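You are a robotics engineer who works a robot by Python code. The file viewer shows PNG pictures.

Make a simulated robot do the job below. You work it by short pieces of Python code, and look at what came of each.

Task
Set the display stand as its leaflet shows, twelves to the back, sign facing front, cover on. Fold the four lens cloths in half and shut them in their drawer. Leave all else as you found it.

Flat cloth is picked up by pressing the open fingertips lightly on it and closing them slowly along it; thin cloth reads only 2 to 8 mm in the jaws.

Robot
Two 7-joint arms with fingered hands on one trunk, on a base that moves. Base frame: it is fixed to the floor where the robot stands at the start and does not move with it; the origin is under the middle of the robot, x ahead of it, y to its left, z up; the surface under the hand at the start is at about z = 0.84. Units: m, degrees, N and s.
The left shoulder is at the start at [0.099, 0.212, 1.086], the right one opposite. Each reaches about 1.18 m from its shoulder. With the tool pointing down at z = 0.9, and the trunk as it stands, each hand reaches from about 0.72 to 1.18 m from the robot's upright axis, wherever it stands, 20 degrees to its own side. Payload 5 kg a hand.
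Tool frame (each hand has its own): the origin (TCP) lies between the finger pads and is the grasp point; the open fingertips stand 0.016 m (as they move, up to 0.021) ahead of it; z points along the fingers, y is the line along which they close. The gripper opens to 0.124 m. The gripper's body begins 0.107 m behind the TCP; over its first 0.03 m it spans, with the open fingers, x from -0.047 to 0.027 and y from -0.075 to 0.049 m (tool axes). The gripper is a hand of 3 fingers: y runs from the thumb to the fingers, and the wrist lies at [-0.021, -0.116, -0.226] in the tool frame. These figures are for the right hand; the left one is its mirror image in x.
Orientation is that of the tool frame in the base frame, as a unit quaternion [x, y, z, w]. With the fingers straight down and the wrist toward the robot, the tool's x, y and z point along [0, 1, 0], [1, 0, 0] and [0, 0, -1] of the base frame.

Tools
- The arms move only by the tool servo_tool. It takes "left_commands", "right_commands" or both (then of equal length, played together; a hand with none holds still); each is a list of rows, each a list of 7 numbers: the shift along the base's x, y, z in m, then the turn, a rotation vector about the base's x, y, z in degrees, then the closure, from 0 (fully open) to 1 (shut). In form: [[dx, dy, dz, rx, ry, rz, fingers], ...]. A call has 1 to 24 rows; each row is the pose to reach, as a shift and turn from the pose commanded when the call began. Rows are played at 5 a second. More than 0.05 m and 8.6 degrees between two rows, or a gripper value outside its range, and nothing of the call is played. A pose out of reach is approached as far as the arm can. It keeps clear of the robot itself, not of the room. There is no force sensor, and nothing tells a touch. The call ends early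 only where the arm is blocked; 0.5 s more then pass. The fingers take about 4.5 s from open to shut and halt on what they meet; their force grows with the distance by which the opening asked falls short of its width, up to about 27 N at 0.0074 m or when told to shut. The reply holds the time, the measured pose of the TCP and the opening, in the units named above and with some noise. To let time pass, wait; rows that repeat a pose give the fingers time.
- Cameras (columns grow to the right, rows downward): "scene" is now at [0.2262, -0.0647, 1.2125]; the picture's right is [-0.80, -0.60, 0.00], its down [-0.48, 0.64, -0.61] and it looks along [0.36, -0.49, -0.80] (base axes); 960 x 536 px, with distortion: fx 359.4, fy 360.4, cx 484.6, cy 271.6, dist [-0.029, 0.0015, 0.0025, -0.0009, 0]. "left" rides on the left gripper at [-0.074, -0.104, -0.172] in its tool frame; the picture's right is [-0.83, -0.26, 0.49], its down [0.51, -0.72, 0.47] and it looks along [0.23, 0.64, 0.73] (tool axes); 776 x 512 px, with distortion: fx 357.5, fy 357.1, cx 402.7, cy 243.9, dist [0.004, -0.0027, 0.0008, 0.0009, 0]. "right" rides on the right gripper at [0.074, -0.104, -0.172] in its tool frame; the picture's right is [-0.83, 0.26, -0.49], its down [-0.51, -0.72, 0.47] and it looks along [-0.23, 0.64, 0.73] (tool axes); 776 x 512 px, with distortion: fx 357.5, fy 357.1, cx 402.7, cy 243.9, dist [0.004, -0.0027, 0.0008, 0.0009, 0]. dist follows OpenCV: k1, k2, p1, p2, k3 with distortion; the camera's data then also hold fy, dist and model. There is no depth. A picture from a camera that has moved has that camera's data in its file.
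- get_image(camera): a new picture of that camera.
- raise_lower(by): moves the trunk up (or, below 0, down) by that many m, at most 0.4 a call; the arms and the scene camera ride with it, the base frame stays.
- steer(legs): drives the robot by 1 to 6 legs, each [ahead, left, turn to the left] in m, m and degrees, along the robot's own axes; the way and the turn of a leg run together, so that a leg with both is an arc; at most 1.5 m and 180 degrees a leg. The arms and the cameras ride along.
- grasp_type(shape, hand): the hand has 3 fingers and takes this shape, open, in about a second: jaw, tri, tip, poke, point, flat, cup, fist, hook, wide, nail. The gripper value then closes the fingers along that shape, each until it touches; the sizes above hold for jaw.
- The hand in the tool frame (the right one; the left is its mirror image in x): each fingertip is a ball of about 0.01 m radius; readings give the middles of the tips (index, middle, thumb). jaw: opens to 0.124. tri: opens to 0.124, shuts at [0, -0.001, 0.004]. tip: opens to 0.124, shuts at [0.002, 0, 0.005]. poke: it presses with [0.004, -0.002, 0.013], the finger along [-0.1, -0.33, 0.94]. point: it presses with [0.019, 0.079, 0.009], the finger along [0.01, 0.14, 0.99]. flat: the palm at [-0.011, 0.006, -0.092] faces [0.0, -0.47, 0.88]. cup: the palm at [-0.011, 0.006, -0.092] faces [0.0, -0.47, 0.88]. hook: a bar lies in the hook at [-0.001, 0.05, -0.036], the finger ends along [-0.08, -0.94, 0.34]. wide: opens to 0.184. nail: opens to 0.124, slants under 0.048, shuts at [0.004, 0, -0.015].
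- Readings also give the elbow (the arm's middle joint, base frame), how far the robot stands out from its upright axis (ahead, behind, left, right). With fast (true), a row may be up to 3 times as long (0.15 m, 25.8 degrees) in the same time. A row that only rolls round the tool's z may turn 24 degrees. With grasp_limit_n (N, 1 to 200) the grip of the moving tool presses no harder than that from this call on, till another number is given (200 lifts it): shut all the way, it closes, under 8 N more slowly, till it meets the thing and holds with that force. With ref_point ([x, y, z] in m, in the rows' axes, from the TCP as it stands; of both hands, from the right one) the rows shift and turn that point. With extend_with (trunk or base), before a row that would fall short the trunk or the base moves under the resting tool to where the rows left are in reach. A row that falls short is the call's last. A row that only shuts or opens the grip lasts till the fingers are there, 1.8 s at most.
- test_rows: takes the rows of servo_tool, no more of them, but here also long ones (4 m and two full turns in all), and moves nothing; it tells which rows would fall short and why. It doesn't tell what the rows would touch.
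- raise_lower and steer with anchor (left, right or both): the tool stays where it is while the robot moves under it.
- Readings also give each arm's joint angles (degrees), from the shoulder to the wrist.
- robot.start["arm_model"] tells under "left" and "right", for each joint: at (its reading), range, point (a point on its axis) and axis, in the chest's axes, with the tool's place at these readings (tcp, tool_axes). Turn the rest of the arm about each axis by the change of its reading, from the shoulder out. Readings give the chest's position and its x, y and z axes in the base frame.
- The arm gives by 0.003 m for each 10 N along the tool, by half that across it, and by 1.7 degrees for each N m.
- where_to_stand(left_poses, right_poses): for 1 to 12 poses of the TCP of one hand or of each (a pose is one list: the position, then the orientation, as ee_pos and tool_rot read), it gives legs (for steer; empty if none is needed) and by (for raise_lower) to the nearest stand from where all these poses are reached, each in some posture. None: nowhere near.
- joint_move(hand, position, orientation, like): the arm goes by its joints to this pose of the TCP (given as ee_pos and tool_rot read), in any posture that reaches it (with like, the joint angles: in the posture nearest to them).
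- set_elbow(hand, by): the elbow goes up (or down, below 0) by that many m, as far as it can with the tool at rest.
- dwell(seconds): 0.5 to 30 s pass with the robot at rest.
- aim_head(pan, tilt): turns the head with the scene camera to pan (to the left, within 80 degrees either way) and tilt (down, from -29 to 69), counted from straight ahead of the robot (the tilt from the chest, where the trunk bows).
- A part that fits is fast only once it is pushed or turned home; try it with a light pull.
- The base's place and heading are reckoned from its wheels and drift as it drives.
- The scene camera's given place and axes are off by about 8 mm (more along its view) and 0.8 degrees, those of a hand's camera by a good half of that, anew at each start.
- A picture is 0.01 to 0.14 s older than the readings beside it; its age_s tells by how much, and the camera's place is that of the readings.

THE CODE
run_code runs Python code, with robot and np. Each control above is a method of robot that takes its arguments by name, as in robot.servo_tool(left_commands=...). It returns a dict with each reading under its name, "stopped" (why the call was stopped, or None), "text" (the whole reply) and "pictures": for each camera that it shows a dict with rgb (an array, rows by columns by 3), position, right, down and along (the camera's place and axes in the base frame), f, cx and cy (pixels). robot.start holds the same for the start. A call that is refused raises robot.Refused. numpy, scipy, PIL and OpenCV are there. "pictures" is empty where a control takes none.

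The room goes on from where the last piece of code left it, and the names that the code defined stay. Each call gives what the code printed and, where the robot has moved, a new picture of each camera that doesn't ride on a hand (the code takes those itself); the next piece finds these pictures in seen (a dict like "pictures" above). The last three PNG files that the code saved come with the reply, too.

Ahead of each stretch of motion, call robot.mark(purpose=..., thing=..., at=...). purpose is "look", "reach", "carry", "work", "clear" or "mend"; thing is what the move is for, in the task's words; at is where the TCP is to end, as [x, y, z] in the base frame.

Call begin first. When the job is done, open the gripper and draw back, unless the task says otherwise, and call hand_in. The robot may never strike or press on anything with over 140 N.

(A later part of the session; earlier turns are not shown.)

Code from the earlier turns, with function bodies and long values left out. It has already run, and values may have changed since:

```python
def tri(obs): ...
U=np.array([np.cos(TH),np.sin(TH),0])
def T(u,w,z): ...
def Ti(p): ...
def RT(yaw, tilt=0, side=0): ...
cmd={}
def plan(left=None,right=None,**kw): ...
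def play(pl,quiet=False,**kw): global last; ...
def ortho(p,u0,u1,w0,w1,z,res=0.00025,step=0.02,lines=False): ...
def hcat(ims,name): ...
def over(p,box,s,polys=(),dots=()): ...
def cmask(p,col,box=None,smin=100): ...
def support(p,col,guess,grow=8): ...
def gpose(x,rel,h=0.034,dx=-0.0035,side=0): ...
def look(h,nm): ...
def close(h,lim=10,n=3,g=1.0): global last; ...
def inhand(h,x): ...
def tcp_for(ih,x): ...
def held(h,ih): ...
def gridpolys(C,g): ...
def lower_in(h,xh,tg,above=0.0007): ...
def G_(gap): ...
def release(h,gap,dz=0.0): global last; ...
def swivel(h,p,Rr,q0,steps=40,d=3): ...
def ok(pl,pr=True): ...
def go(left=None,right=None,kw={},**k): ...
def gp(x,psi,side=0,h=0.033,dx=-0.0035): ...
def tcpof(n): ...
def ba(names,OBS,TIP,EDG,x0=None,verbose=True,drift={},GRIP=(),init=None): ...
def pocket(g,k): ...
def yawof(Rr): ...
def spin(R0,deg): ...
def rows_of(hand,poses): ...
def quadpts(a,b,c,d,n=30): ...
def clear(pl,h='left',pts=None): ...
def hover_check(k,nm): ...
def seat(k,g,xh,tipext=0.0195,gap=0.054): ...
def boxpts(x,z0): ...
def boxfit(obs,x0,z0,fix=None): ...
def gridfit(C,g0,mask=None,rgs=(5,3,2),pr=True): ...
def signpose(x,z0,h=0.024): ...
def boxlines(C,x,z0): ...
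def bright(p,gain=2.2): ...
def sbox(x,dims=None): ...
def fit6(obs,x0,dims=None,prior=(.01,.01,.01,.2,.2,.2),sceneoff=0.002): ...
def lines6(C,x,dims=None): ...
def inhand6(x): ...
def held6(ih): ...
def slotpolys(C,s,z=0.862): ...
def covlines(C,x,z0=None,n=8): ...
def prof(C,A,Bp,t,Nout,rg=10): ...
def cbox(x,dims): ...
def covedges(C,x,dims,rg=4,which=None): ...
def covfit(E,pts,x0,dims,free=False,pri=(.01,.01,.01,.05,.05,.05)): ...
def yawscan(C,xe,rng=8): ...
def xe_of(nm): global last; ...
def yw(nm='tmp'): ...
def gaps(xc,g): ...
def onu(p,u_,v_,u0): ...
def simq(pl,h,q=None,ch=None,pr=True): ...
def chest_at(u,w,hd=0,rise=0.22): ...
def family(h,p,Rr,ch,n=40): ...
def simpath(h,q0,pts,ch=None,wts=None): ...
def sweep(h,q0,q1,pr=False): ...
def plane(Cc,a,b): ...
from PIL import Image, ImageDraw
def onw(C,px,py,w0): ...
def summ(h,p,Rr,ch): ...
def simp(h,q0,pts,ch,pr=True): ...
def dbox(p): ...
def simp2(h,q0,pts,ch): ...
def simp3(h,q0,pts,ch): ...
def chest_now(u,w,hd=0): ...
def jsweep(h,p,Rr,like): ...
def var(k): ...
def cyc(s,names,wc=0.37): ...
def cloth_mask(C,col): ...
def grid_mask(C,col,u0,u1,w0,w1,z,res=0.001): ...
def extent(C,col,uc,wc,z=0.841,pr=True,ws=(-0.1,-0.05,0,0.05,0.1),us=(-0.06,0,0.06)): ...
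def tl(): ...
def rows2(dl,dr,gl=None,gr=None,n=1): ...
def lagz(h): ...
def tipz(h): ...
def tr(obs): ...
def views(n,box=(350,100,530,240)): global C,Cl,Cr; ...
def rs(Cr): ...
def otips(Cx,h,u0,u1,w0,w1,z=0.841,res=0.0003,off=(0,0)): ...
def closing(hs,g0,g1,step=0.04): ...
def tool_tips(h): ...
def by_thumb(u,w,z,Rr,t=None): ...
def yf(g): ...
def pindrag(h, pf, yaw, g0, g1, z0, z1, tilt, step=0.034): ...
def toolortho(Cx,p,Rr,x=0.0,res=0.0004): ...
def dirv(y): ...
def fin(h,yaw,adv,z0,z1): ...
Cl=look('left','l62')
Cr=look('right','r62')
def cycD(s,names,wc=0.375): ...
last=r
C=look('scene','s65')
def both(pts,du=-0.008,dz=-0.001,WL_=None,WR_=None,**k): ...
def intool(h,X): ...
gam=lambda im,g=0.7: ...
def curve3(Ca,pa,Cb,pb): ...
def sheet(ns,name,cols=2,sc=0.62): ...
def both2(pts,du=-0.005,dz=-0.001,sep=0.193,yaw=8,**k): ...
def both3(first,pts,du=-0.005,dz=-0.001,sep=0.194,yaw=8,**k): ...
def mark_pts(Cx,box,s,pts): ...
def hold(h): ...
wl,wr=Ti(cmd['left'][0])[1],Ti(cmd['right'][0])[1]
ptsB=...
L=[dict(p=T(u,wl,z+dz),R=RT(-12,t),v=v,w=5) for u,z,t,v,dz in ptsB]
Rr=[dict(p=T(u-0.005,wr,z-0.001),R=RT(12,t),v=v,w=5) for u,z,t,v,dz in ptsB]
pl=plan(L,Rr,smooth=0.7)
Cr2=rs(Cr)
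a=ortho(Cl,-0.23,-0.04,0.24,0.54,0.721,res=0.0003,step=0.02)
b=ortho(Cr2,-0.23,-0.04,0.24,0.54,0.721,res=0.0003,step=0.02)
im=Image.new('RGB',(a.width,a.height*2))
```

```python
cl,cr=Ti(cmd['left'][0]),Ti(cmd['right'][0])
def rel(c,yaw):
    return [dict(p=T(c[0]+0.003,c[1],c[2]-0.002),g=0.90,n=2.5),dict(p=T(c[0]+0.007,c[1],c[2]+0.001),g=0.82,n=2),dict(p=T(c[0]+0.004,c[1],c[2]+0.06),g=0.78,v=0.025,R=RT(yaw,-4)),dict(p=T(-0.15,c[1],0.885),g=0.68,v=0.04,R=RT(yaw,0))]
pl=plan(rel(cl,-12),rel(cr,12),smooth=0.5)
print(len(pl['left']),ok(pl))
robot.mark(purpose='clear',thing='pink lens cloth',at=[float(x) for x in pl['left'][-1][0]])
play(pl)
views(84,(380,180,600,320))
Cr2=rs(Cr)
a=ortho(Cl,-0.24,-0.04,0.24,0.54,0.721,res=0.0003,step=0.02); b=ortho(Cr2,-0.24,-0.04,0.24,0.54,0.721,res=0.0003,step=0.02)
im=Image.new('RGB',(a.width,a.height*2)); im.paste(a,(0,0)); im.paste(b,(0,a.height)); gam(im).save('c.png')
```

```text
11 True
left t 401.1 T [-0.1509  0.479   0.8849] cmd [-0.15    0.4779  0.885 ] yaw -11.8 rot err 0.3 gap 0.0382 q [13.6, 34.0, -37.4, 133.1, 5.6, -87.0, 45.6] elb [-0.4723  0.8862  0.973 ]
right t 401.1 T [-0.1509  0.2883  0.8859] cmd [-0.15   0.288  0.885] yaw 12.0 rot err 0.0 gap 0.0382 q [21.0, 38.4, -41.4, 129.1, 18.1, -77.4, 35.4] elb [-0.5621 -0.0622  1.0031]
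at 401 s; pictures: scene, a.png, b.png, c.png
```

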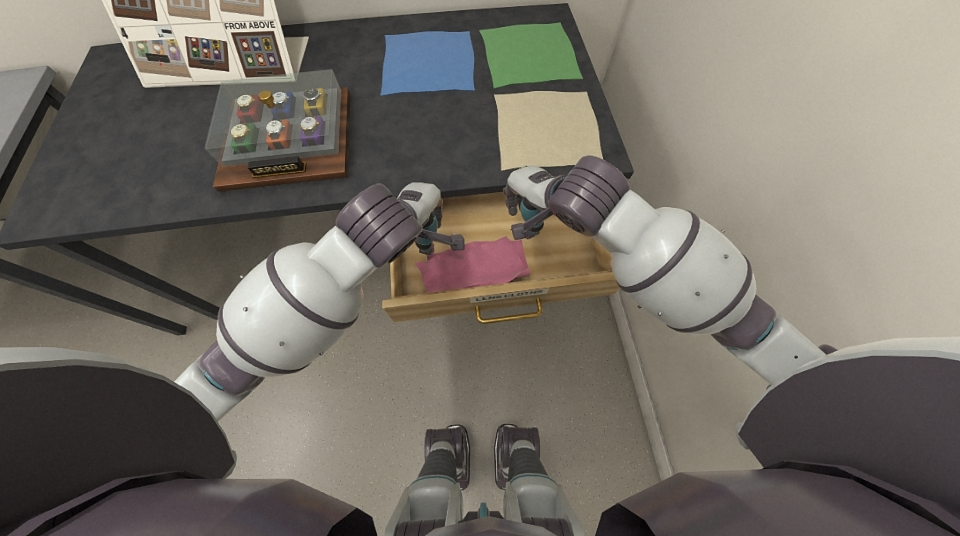

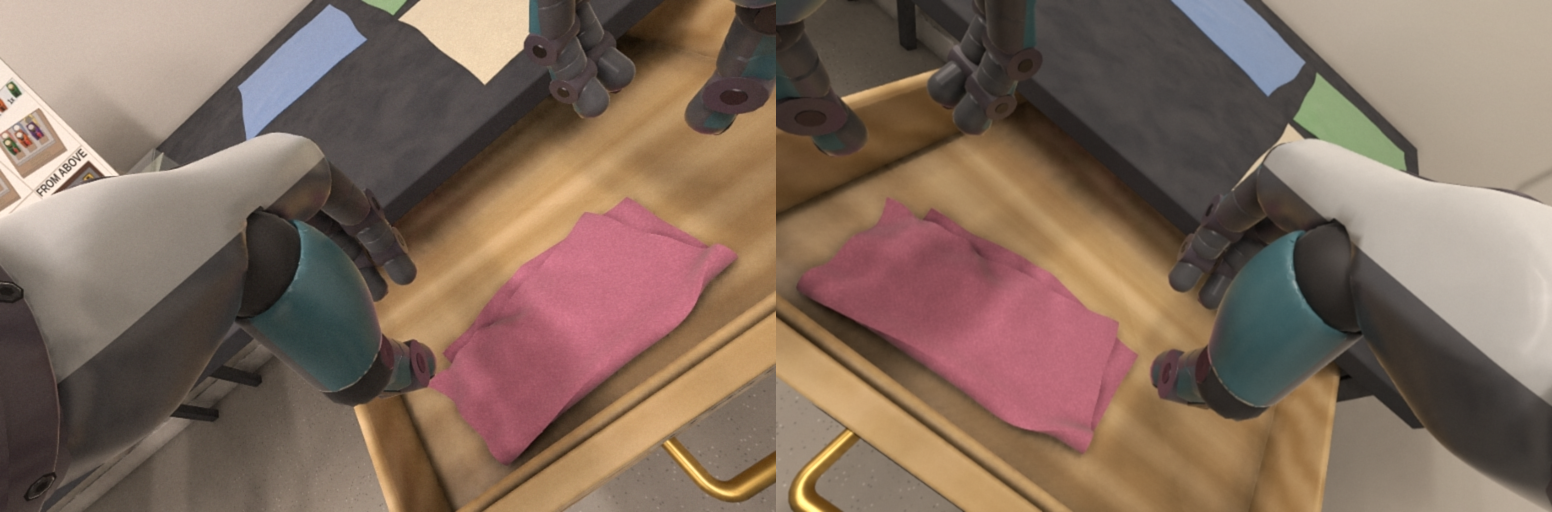

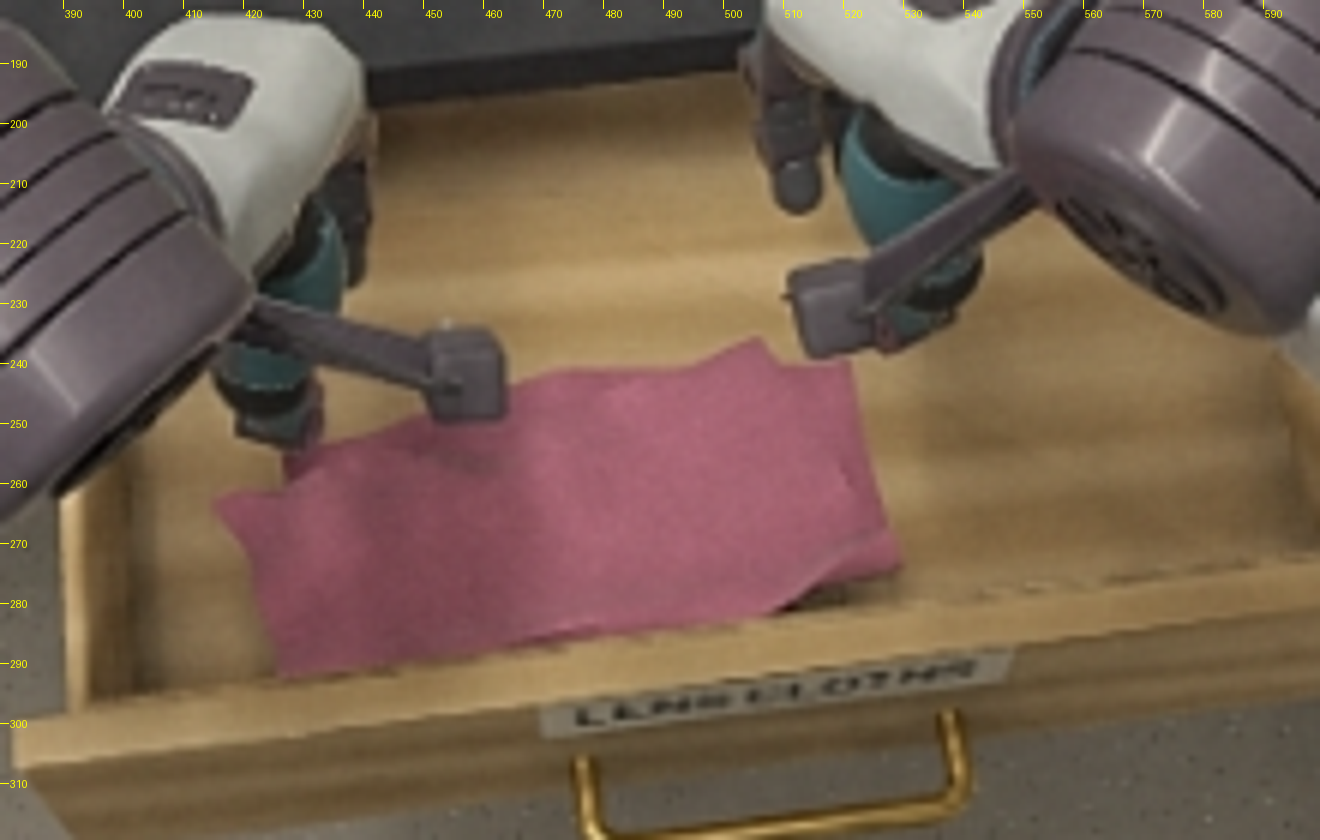

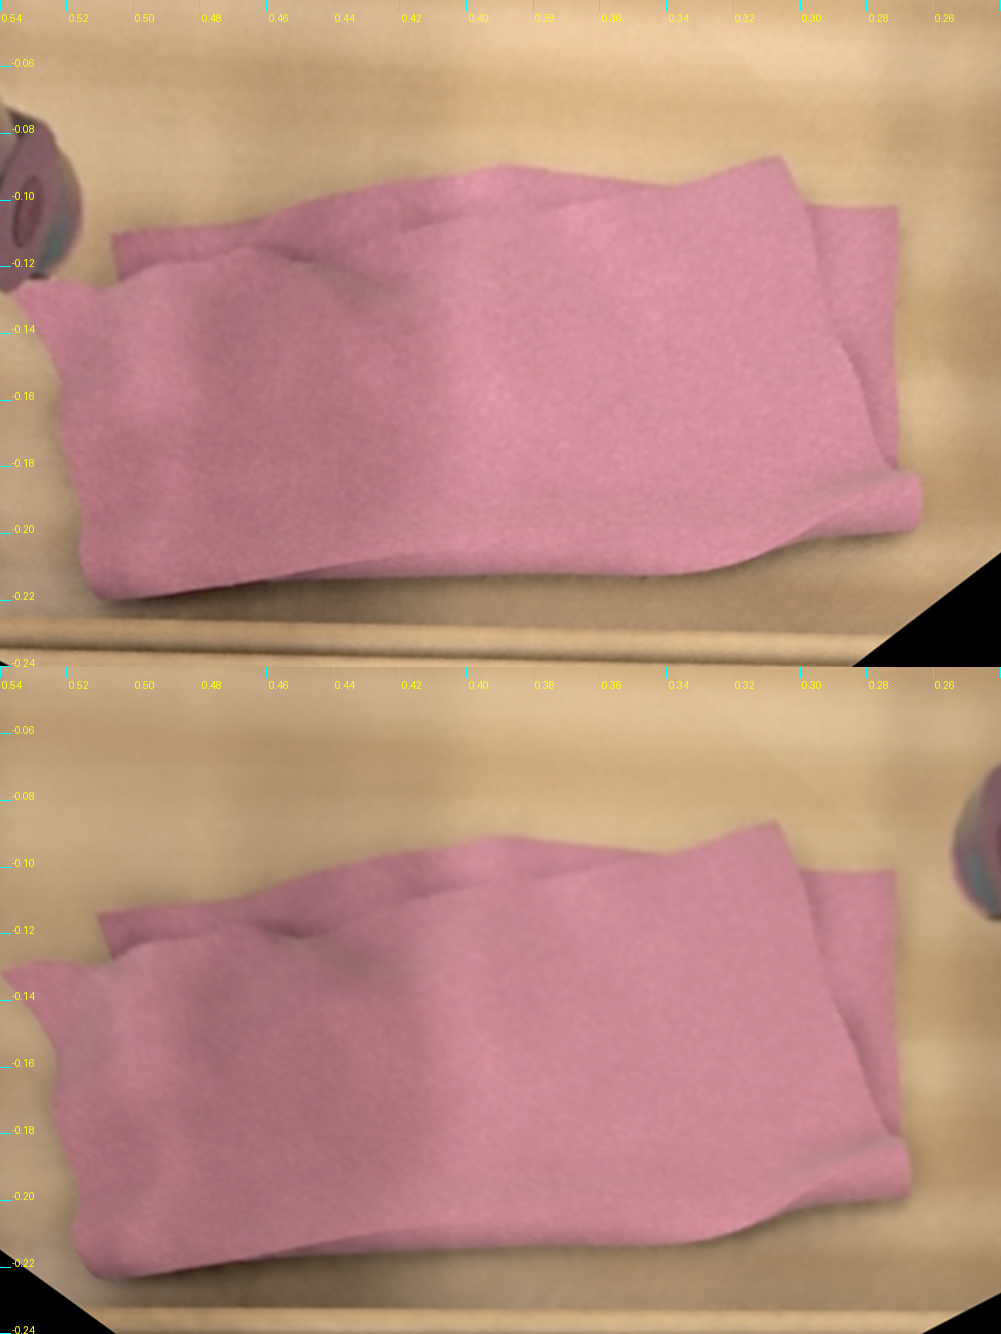

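```python
print(np.array(last['right_fingertips']))
t80=np.array([0,-0.0195,0.0025])
Rd=RT(8,18)
Ph=T(-0.104,0.310,0.742)-Rd.apply(t80)
pl=plan(None,[dict(p=Ph+[0,0,0.05],R=Rd,g=0.78,v=0.035),dict(p=Ph,g=0.80,v=0.02)],smooth=0.6)
print(len(pl['right']),ok(pl))
robot.mark(purpose='reach',thing='pink lens cloth',at=[float(x) for x in Ph])
play(pl); tl()
views(85,(380,180,600,320))
hcat([gam(otips(Cr,'right',-0.2,-0.04,0.24,0.42,z=0.721,res=0.0002)),gam(otips(Cl,'right',-0.2,-0.04,0.24,0.42,z=0.721,res=0.0002,off=(0.005,0.007)))],'c')
```

```text
[[ 0.0092  0.0289  0.005 ]
 [-0.0157  0.0283  0.0042]
 [ 0.     -0.0296  0.003 ]]
7 True
right t 402.9 T [-0.0866  0.3127  0.7512] cmd [-0.0864  0.3125  0.7504] yaw 8.1 rot err 0.2 gap 0.0266 q [10.8, 30.2, -42.5, 110.4, -10.9, -45.9, 44.3] elb [-0.619   0.0054  0.953 ]
left lag mm [-0.9  1.1 -0.4] z 0.8846 gap 0.0382 rot [0.1 0.2 0.2] tips [[-0.1237, 0.4649, 0.8799], [-0.1188, 0.4871, 0.8799], [-0.1809, 0.4864, 0.8799]]
right lag mm [-0.2  0.2  0.8] z 0.7512 gap 0.0266 rot [-0.2 -0.   0.1] tips [[-0.0658, 0.3252, 0.7533], [-0.0617, 0.3003, 0.7536], [-0.1085, 0.3095, 0.7409]]
at 403 s; pictures: scene, a.png, b.png, c.png
```

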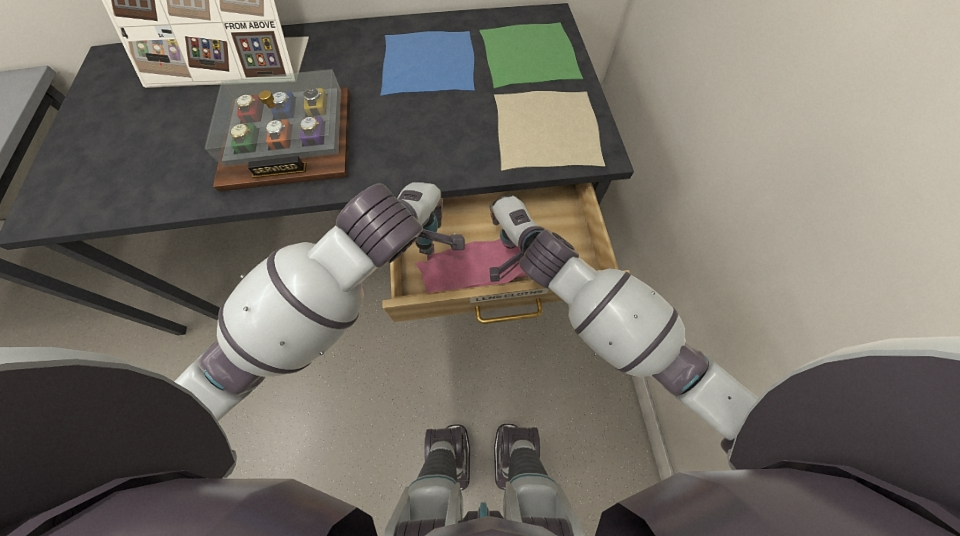

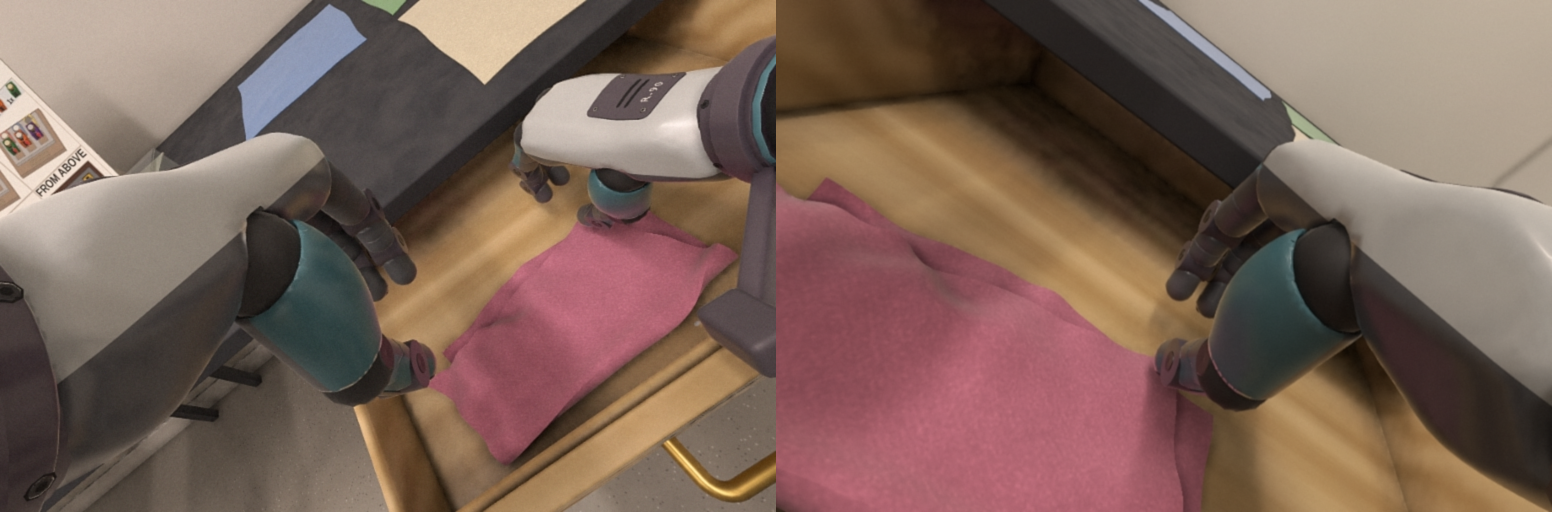

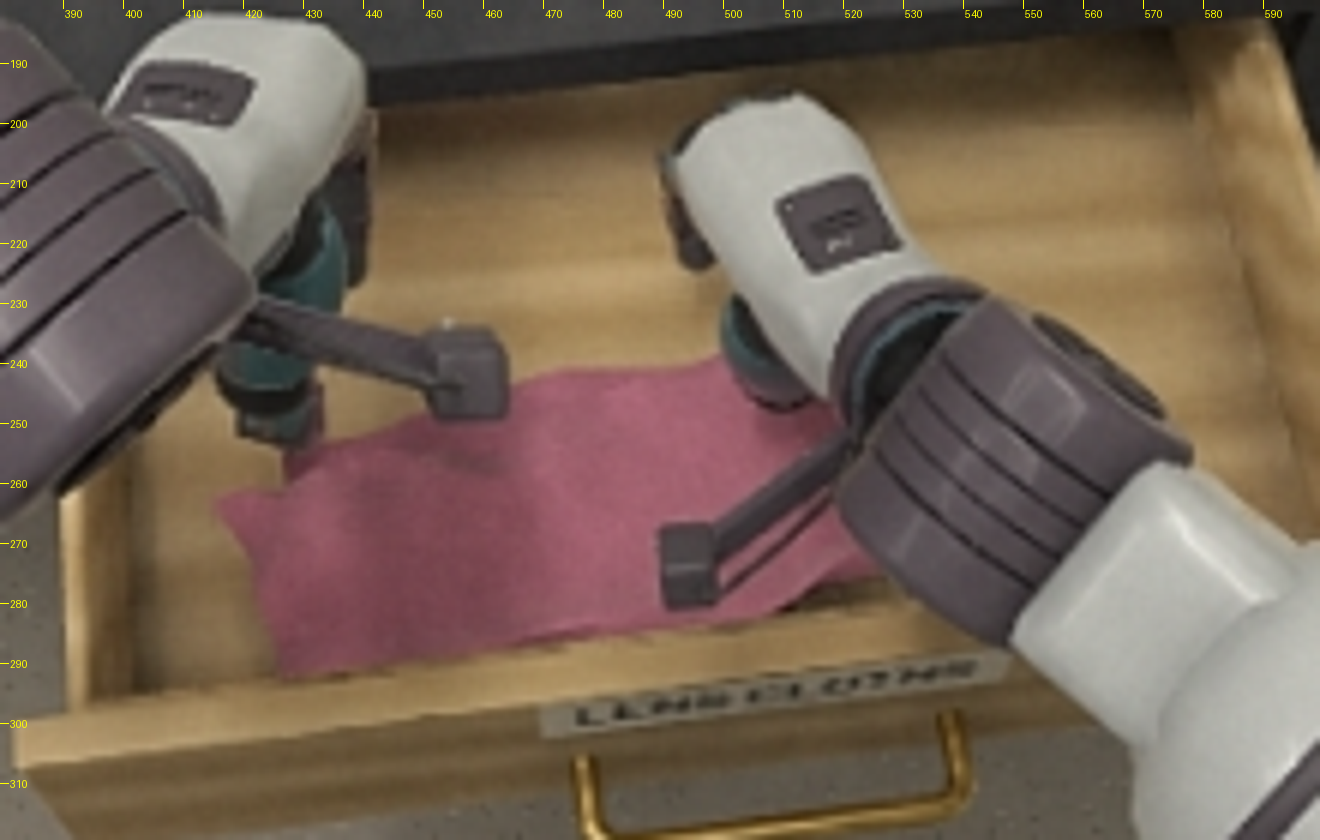

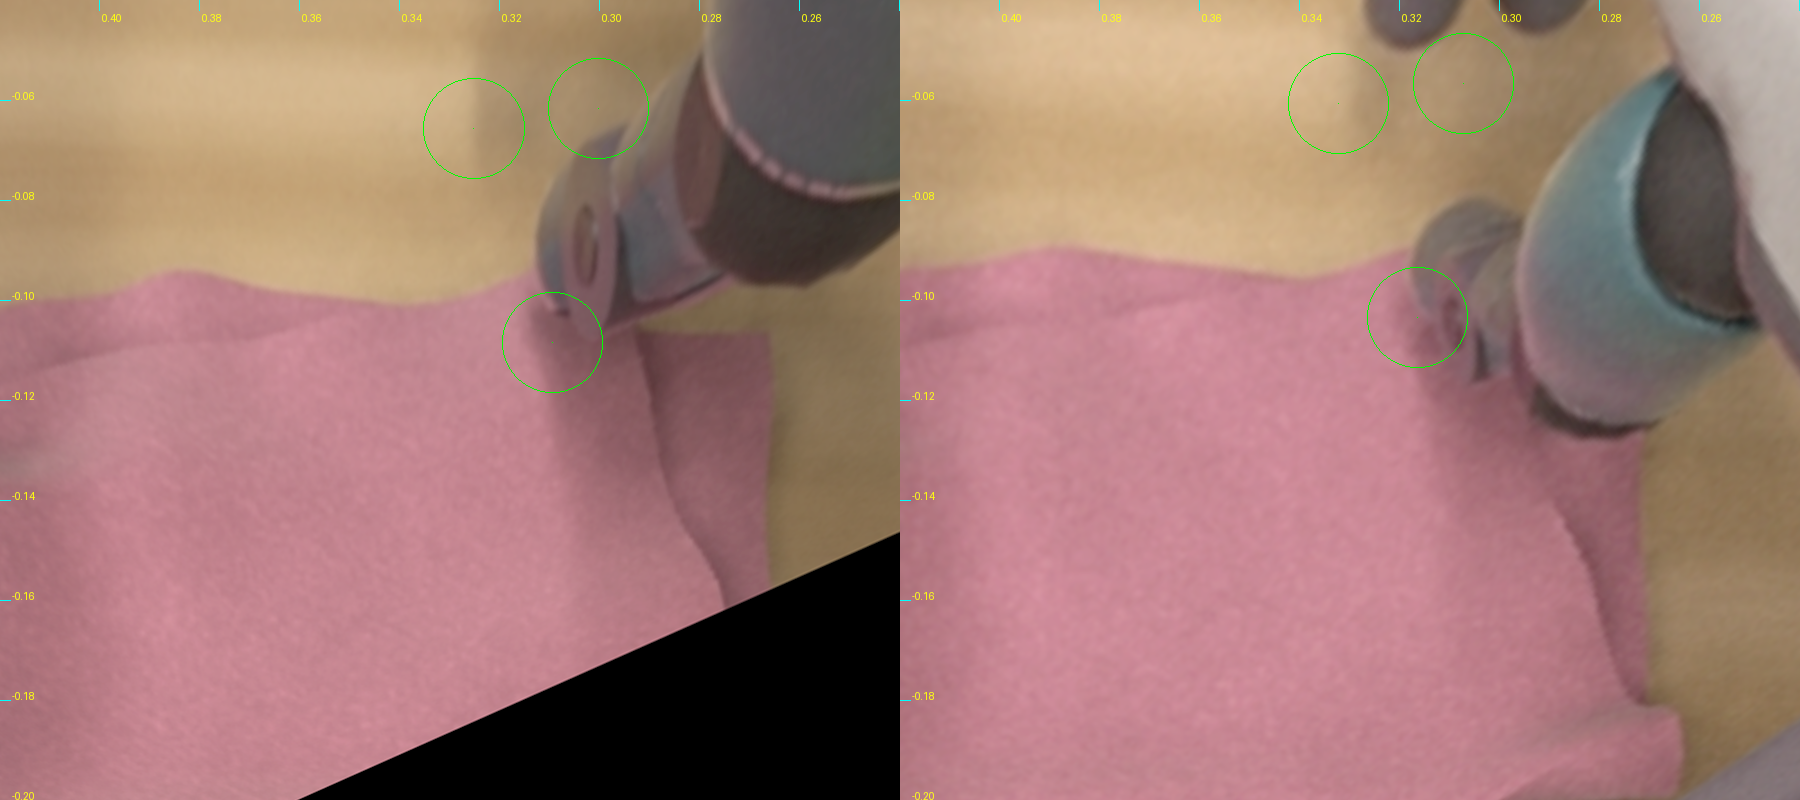

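```python
c=Ti(cmd['right'][0])
rows=[(T(c[0]+0.005,c[1],c[2]-0.007),Rd,0.8),(T(c[0]+0.007,c[1],c[2]-0.0125),Rd,0.8),(T(c[0]+0.007,c[1],c[2]-0.015),Rd,0.8)]
robot.mark(purpose='work',thing='pink lens cloth',at=[float(x) for x in rows[-1][0]])
play({'right':rows},quiet=True); tl()
```

```text
left lag mm [-0.9  1.   0. ] z 0.885 gap 0.0382 rot [0.1 0.2 0.2] tips [[-0.1237, 0.4648, 0.8803], [-0.1188, 0.487, 0.8803], [-0.1809, 0.4863, 0.8803]]
right lag mm [-0.9  0.5  2.3] z 0.7377 gap 0.0266 rot [-0.2 -0.   0.1] tips [[-0.0595, 0.3254, 0.7398], [-0.0554, 0.3005, 0.7401], [-0.1006, 0.3099, 0.7271]]
at 404 s; pictures: scene
```

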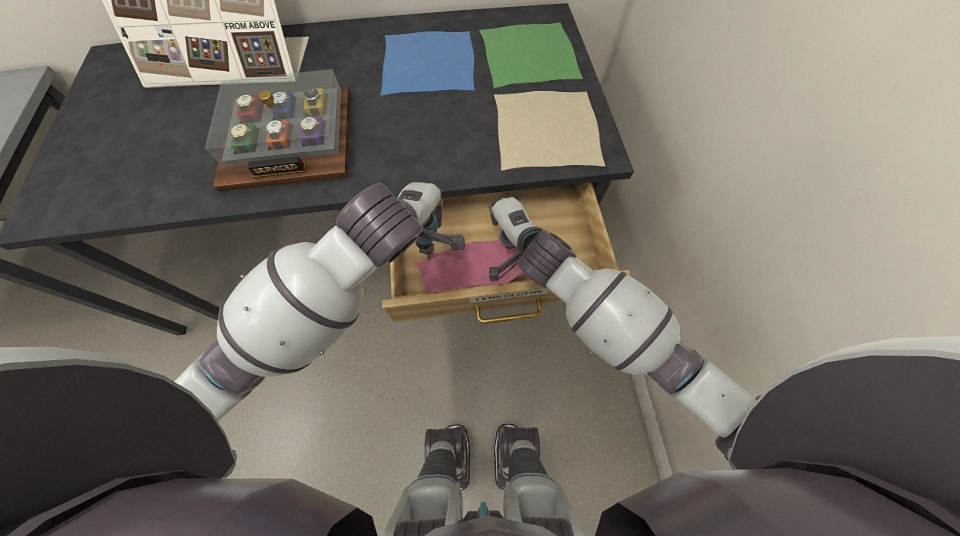

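```python
c=Ti(cmd['right'][0])
rows=[(T(c[0]-0.003*s,c[1]-0.027*s,c[2]-0.001),Rd,0.8) for s in (0.03,0.22,0.45,0.68,0.88,1.0)]
robot.mark(purpose='work',thing='pink lens cloth',at=[float(x) for x in rows[-1][0]])
play({'right':rows},quiet=True); tl()
views(86,(380,180,600,320))
a=ortho(Cl,-0.24,-0.04,0.24,0.54,0.721,res=0.0003,step=0.02); b=ortho(rs(Cr),-0.24,-0.04,0.24,0.54,0.721,res=0.0003,step=0.02)
im=Image.new('RGB',(a.width,a.height*2)); im.paste(a,(0,0)); im.paste(b,(0,a.height)); gam(im).save('c.png')
```

```text
left lag mm [-1.   1.2 -0.2] z 0.8848 gap 0.0382 rot [0.1 0.2 0.2] tips [[-0.1239, 0.465, 0.8801], [-0.1189, 0.4871, 0.8801], [-0.1811, 0.4865, 0.8801]]
right lag mm [-0.1  1.4  3.1] z 0.7375 gap 0.0252 rot [-0.  -0.   0.1] tips [[-0.0617, 0.2993, 0.7396], [-0.0576, 0.2745, 0.7398], [-0.1028, 0.2837, 0.7261]]
at 405 s; pictures: scene, a.png, b.png, c.png
```

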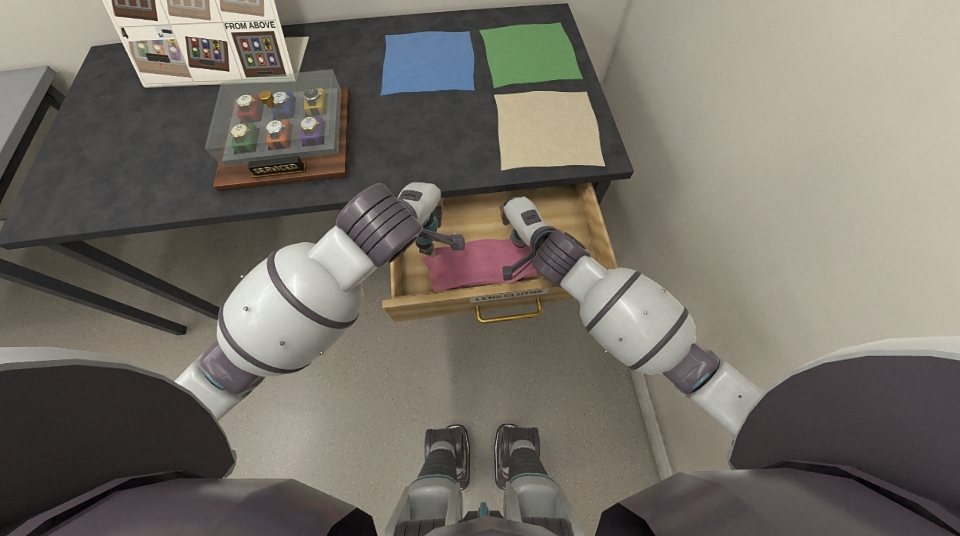

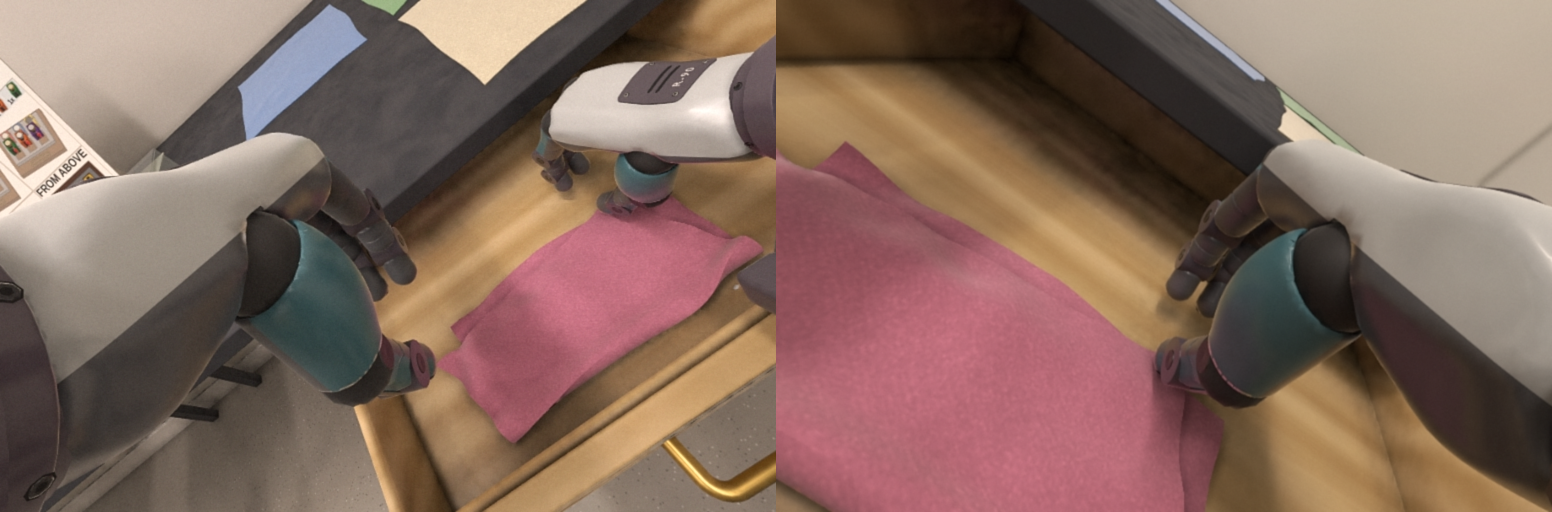

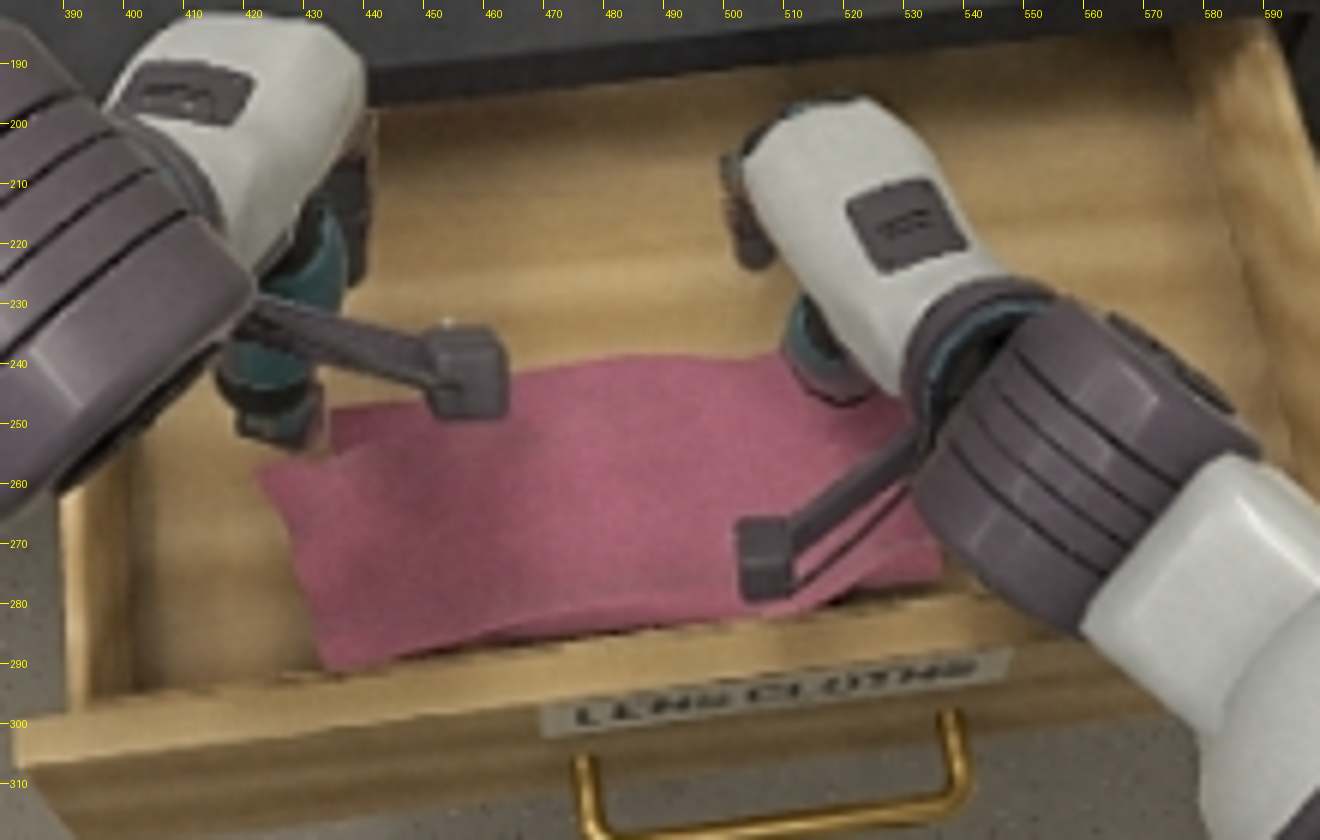

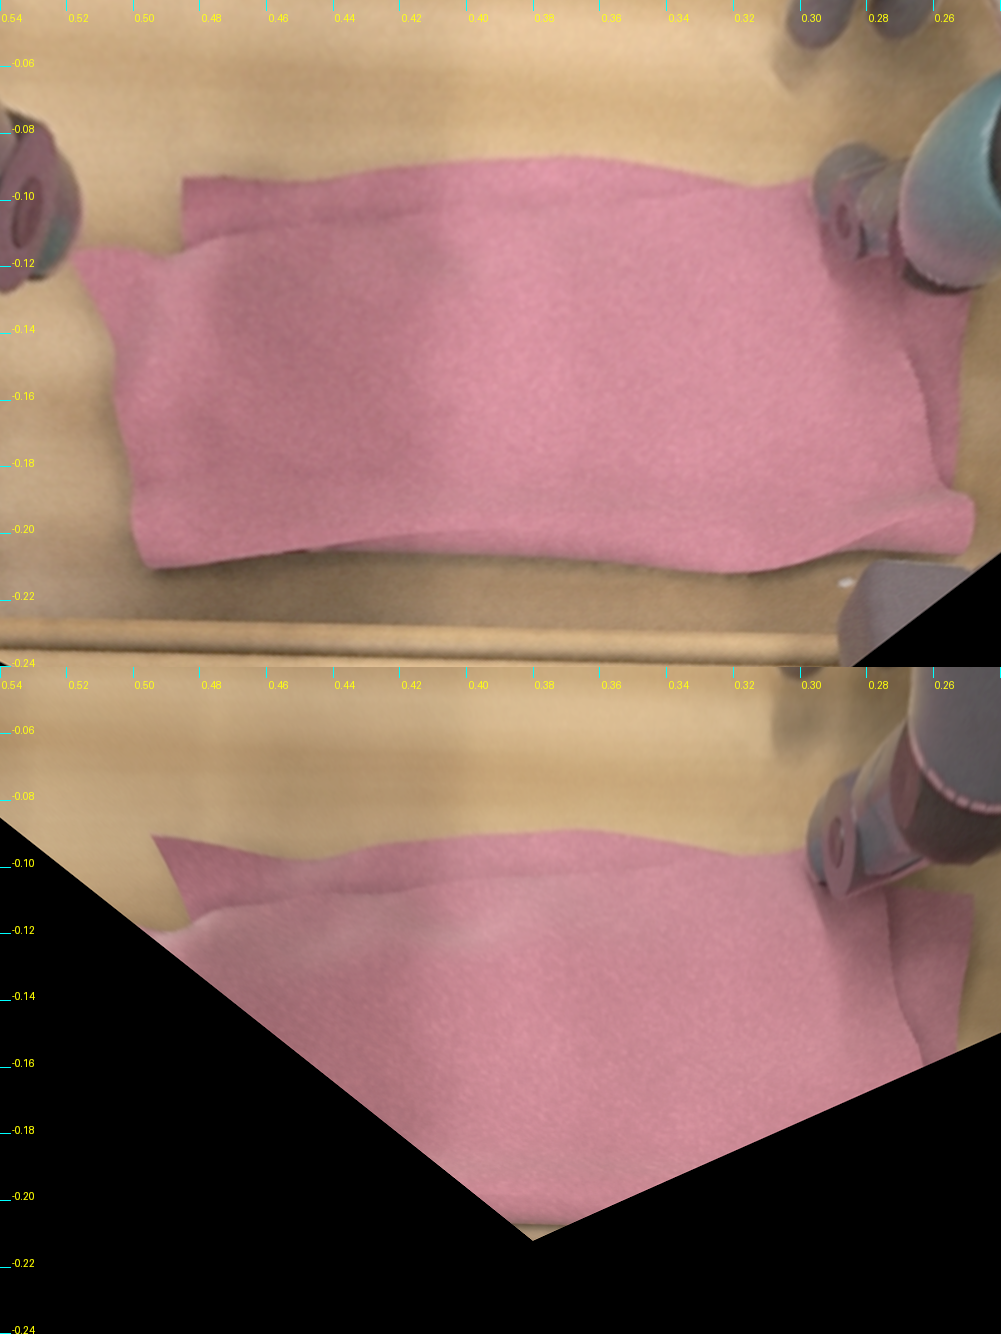

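```python
t80=np.array([0,-0.0235,0.0025])
Rl=RT(-12,18)
Ph=T(-0.100,0.471,0.7395)-Rl.apply(t80)
pl=plan([dict(p=Ph+[0,0,0.05]-0.008*U,R=Rl,g=0.78,v=0.035),dict(p=Ph,g=0.80,v=0.02)],None,smooth=0.6)
print(len(pl['left']),ok(pl))
robot.mark(purpose='reach',thing='pink lens cloth',at=[float(x) for x in Ph])
play(pl,quiet=True); tl()
views(87,(380,180,600,320))
hcat([gam(otips(Cl,'left',-0.18,-0.04,0.38,0.54,z=0.721,res=0.0002)),gam(otips(rs(Cr),'left',-0.18,-0.04,0.38,0.54,z=0.721,res=0.0002))],'c')
```

```text
7 True
left lag mm [-0.5  1.6  0.4] z 0.7495 gap 0.0274 rot [0.2 0.1 0.1] tips [[-0.0584, 0.4549, 0.7519], [-0.055, 0.4784, 0.7528], [-0.0995, 0.4731, 0.7401]]
right lag mm [-0.4  0.8  3.1] z 0.7375 gap 0.0263 rot [-0.1  0.   0.1] tips [[-0.062, 0.2987, 0.7396], [-0.0579, 0.2739, 0.7398], [-0.1044, 0.2835, 0.7276]]
at 407 s; pictures: scene, a.png, b.png, c.png
```

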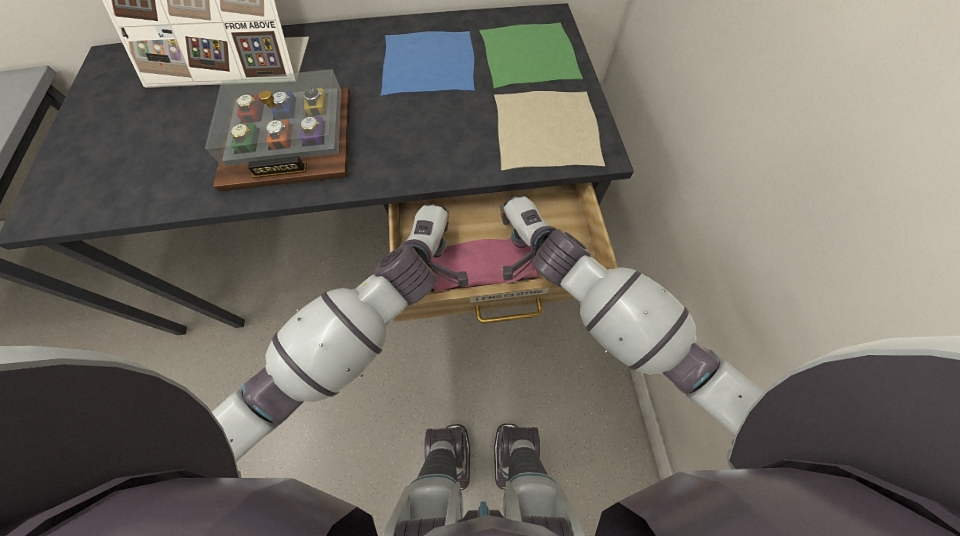

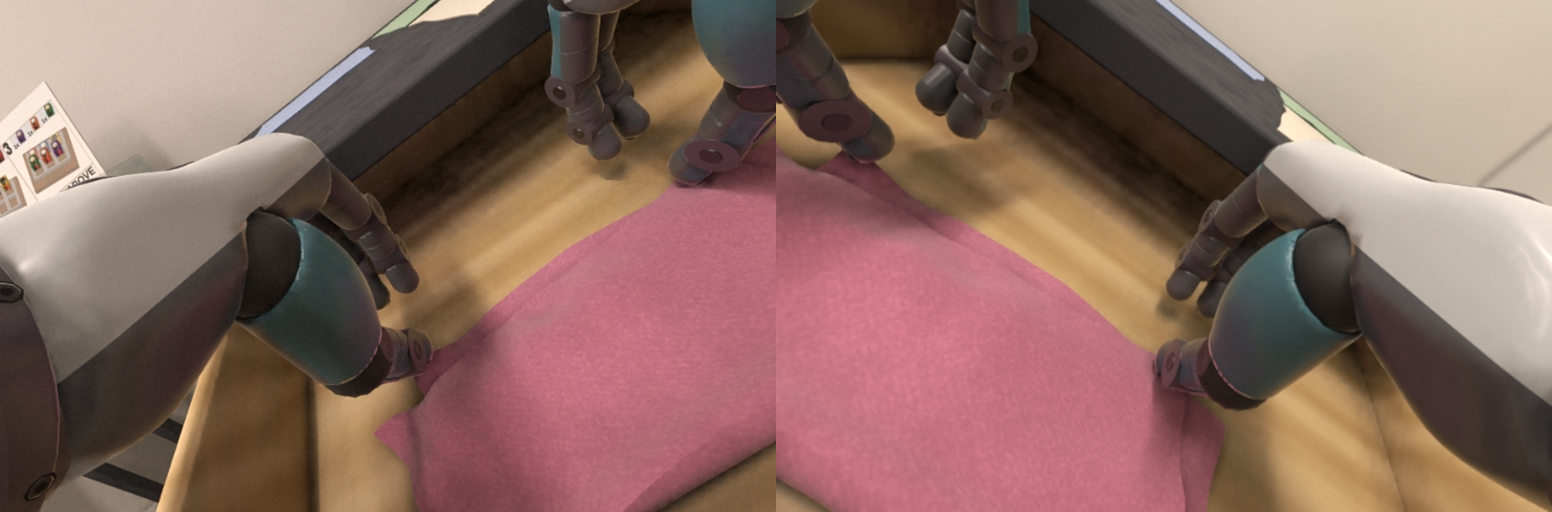

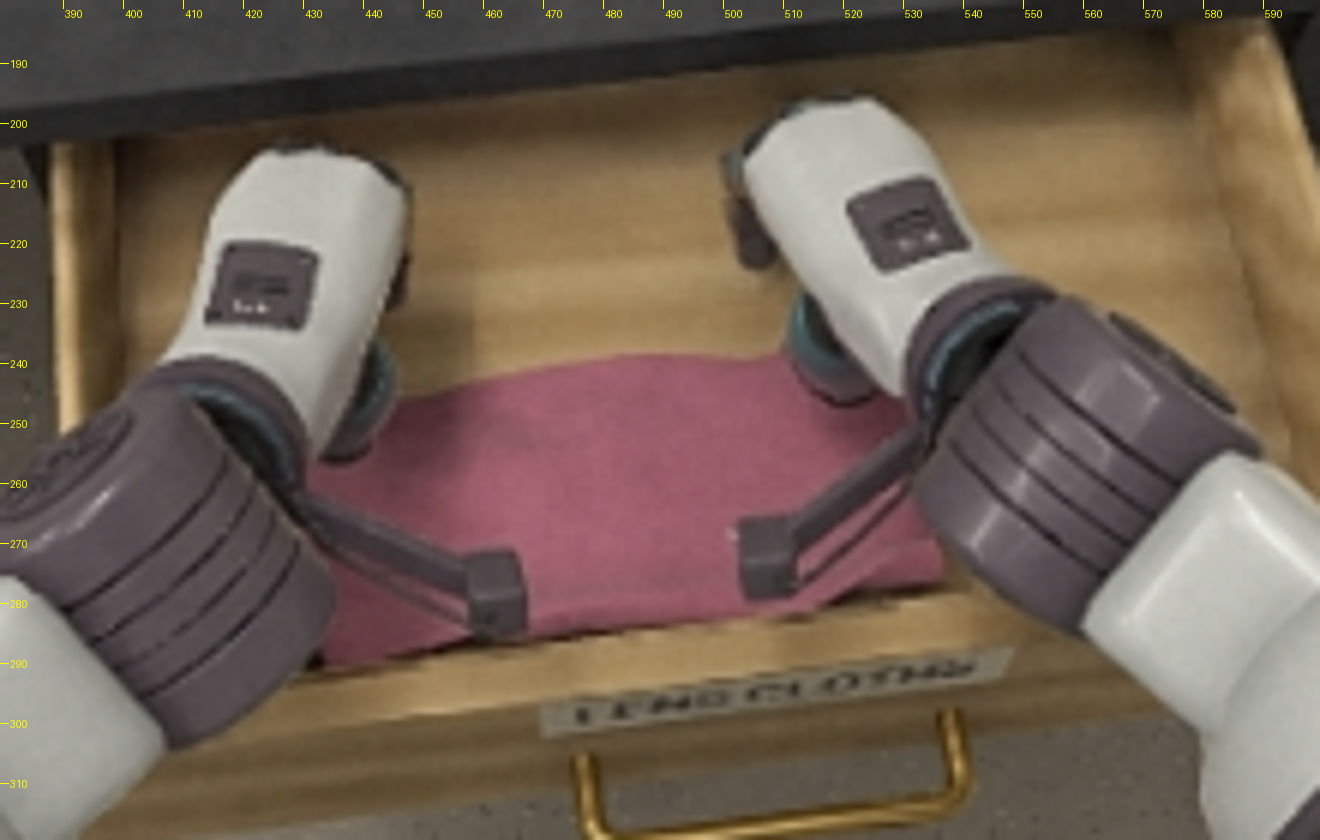

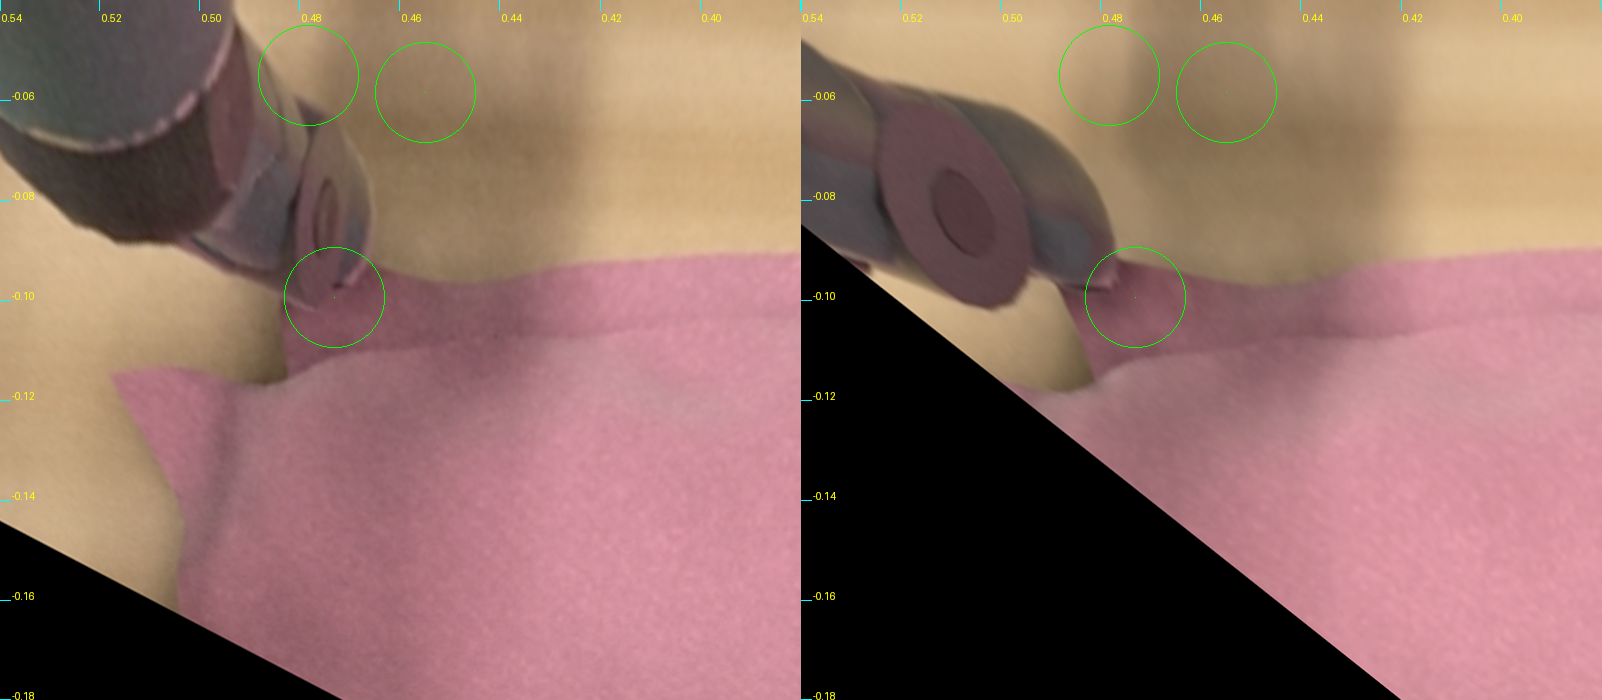

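```python
c=Ti(cmd['left'][0])
rows=[(T(c[0]-0.0005,c[1]-0.003,c[2]-d),Rl,0.8) for d in (0.007,0.012,0.0148)]
robot.mark(purpose='work',thing='pink lens cloth',at=[float(x) for x in rows[-1][0]])
play({'left':rows},quiet=True); tl()
lag=(np.array(last['left_ee_pos'])-cmd['left'][0])[2]
if lag>0.0013:
    c=Ti(cmd['right'][0])
    rows=[(T(c[0]-0.002*s,c[1]-0.026*s,c[2]),Rd,0.8) for s in (0.1,0.3,0.5,0.7,0.88,1.0)]
    robot.mark(purpose='work',thing='pink lens cloth',at=[float(x) for x in rows[-1][0]])
    play({'right':rows},quiet=True); tl()
views(88,(380,180,600,320))
a=ortho(Cl,-0.24,-0.04,0.22,0.54,0.721,res=0.0003,step=0.02); b=ortho(rs(Cr),-0.24,-0.04,0.22,0.54,0.721,res=0.0003,step=0.02)
im=Image.new('RGB',(a.width,a.height*2)); im.paste(a,(0,0)); im.paste(b,(0,a.height)); gam(im).save('c.png')
```

```text
left lag mm [-1.3  1.3  0.5] z 0.7348 gap 0.0277 rot [0.2 0.1 0.1] tips [[-0.0597, 0.4516, 0.7372], [-0.0563, 0.4751, 0.7381], [-0.1008, 0.4698, 0.7254]]
right lag mm [-0.7  0.7  3.2] z 0.7376 gap 0.0248 rot [-0.1  0.   0.1] tips [[-0.0623, 0.2987, 0.7397], [-0.0582, 0.2738, 0.7399], [-0.1036, 0.2834, 0.7274]]
at 408 s; pictures: scene, a.png, b.png, c.png
```

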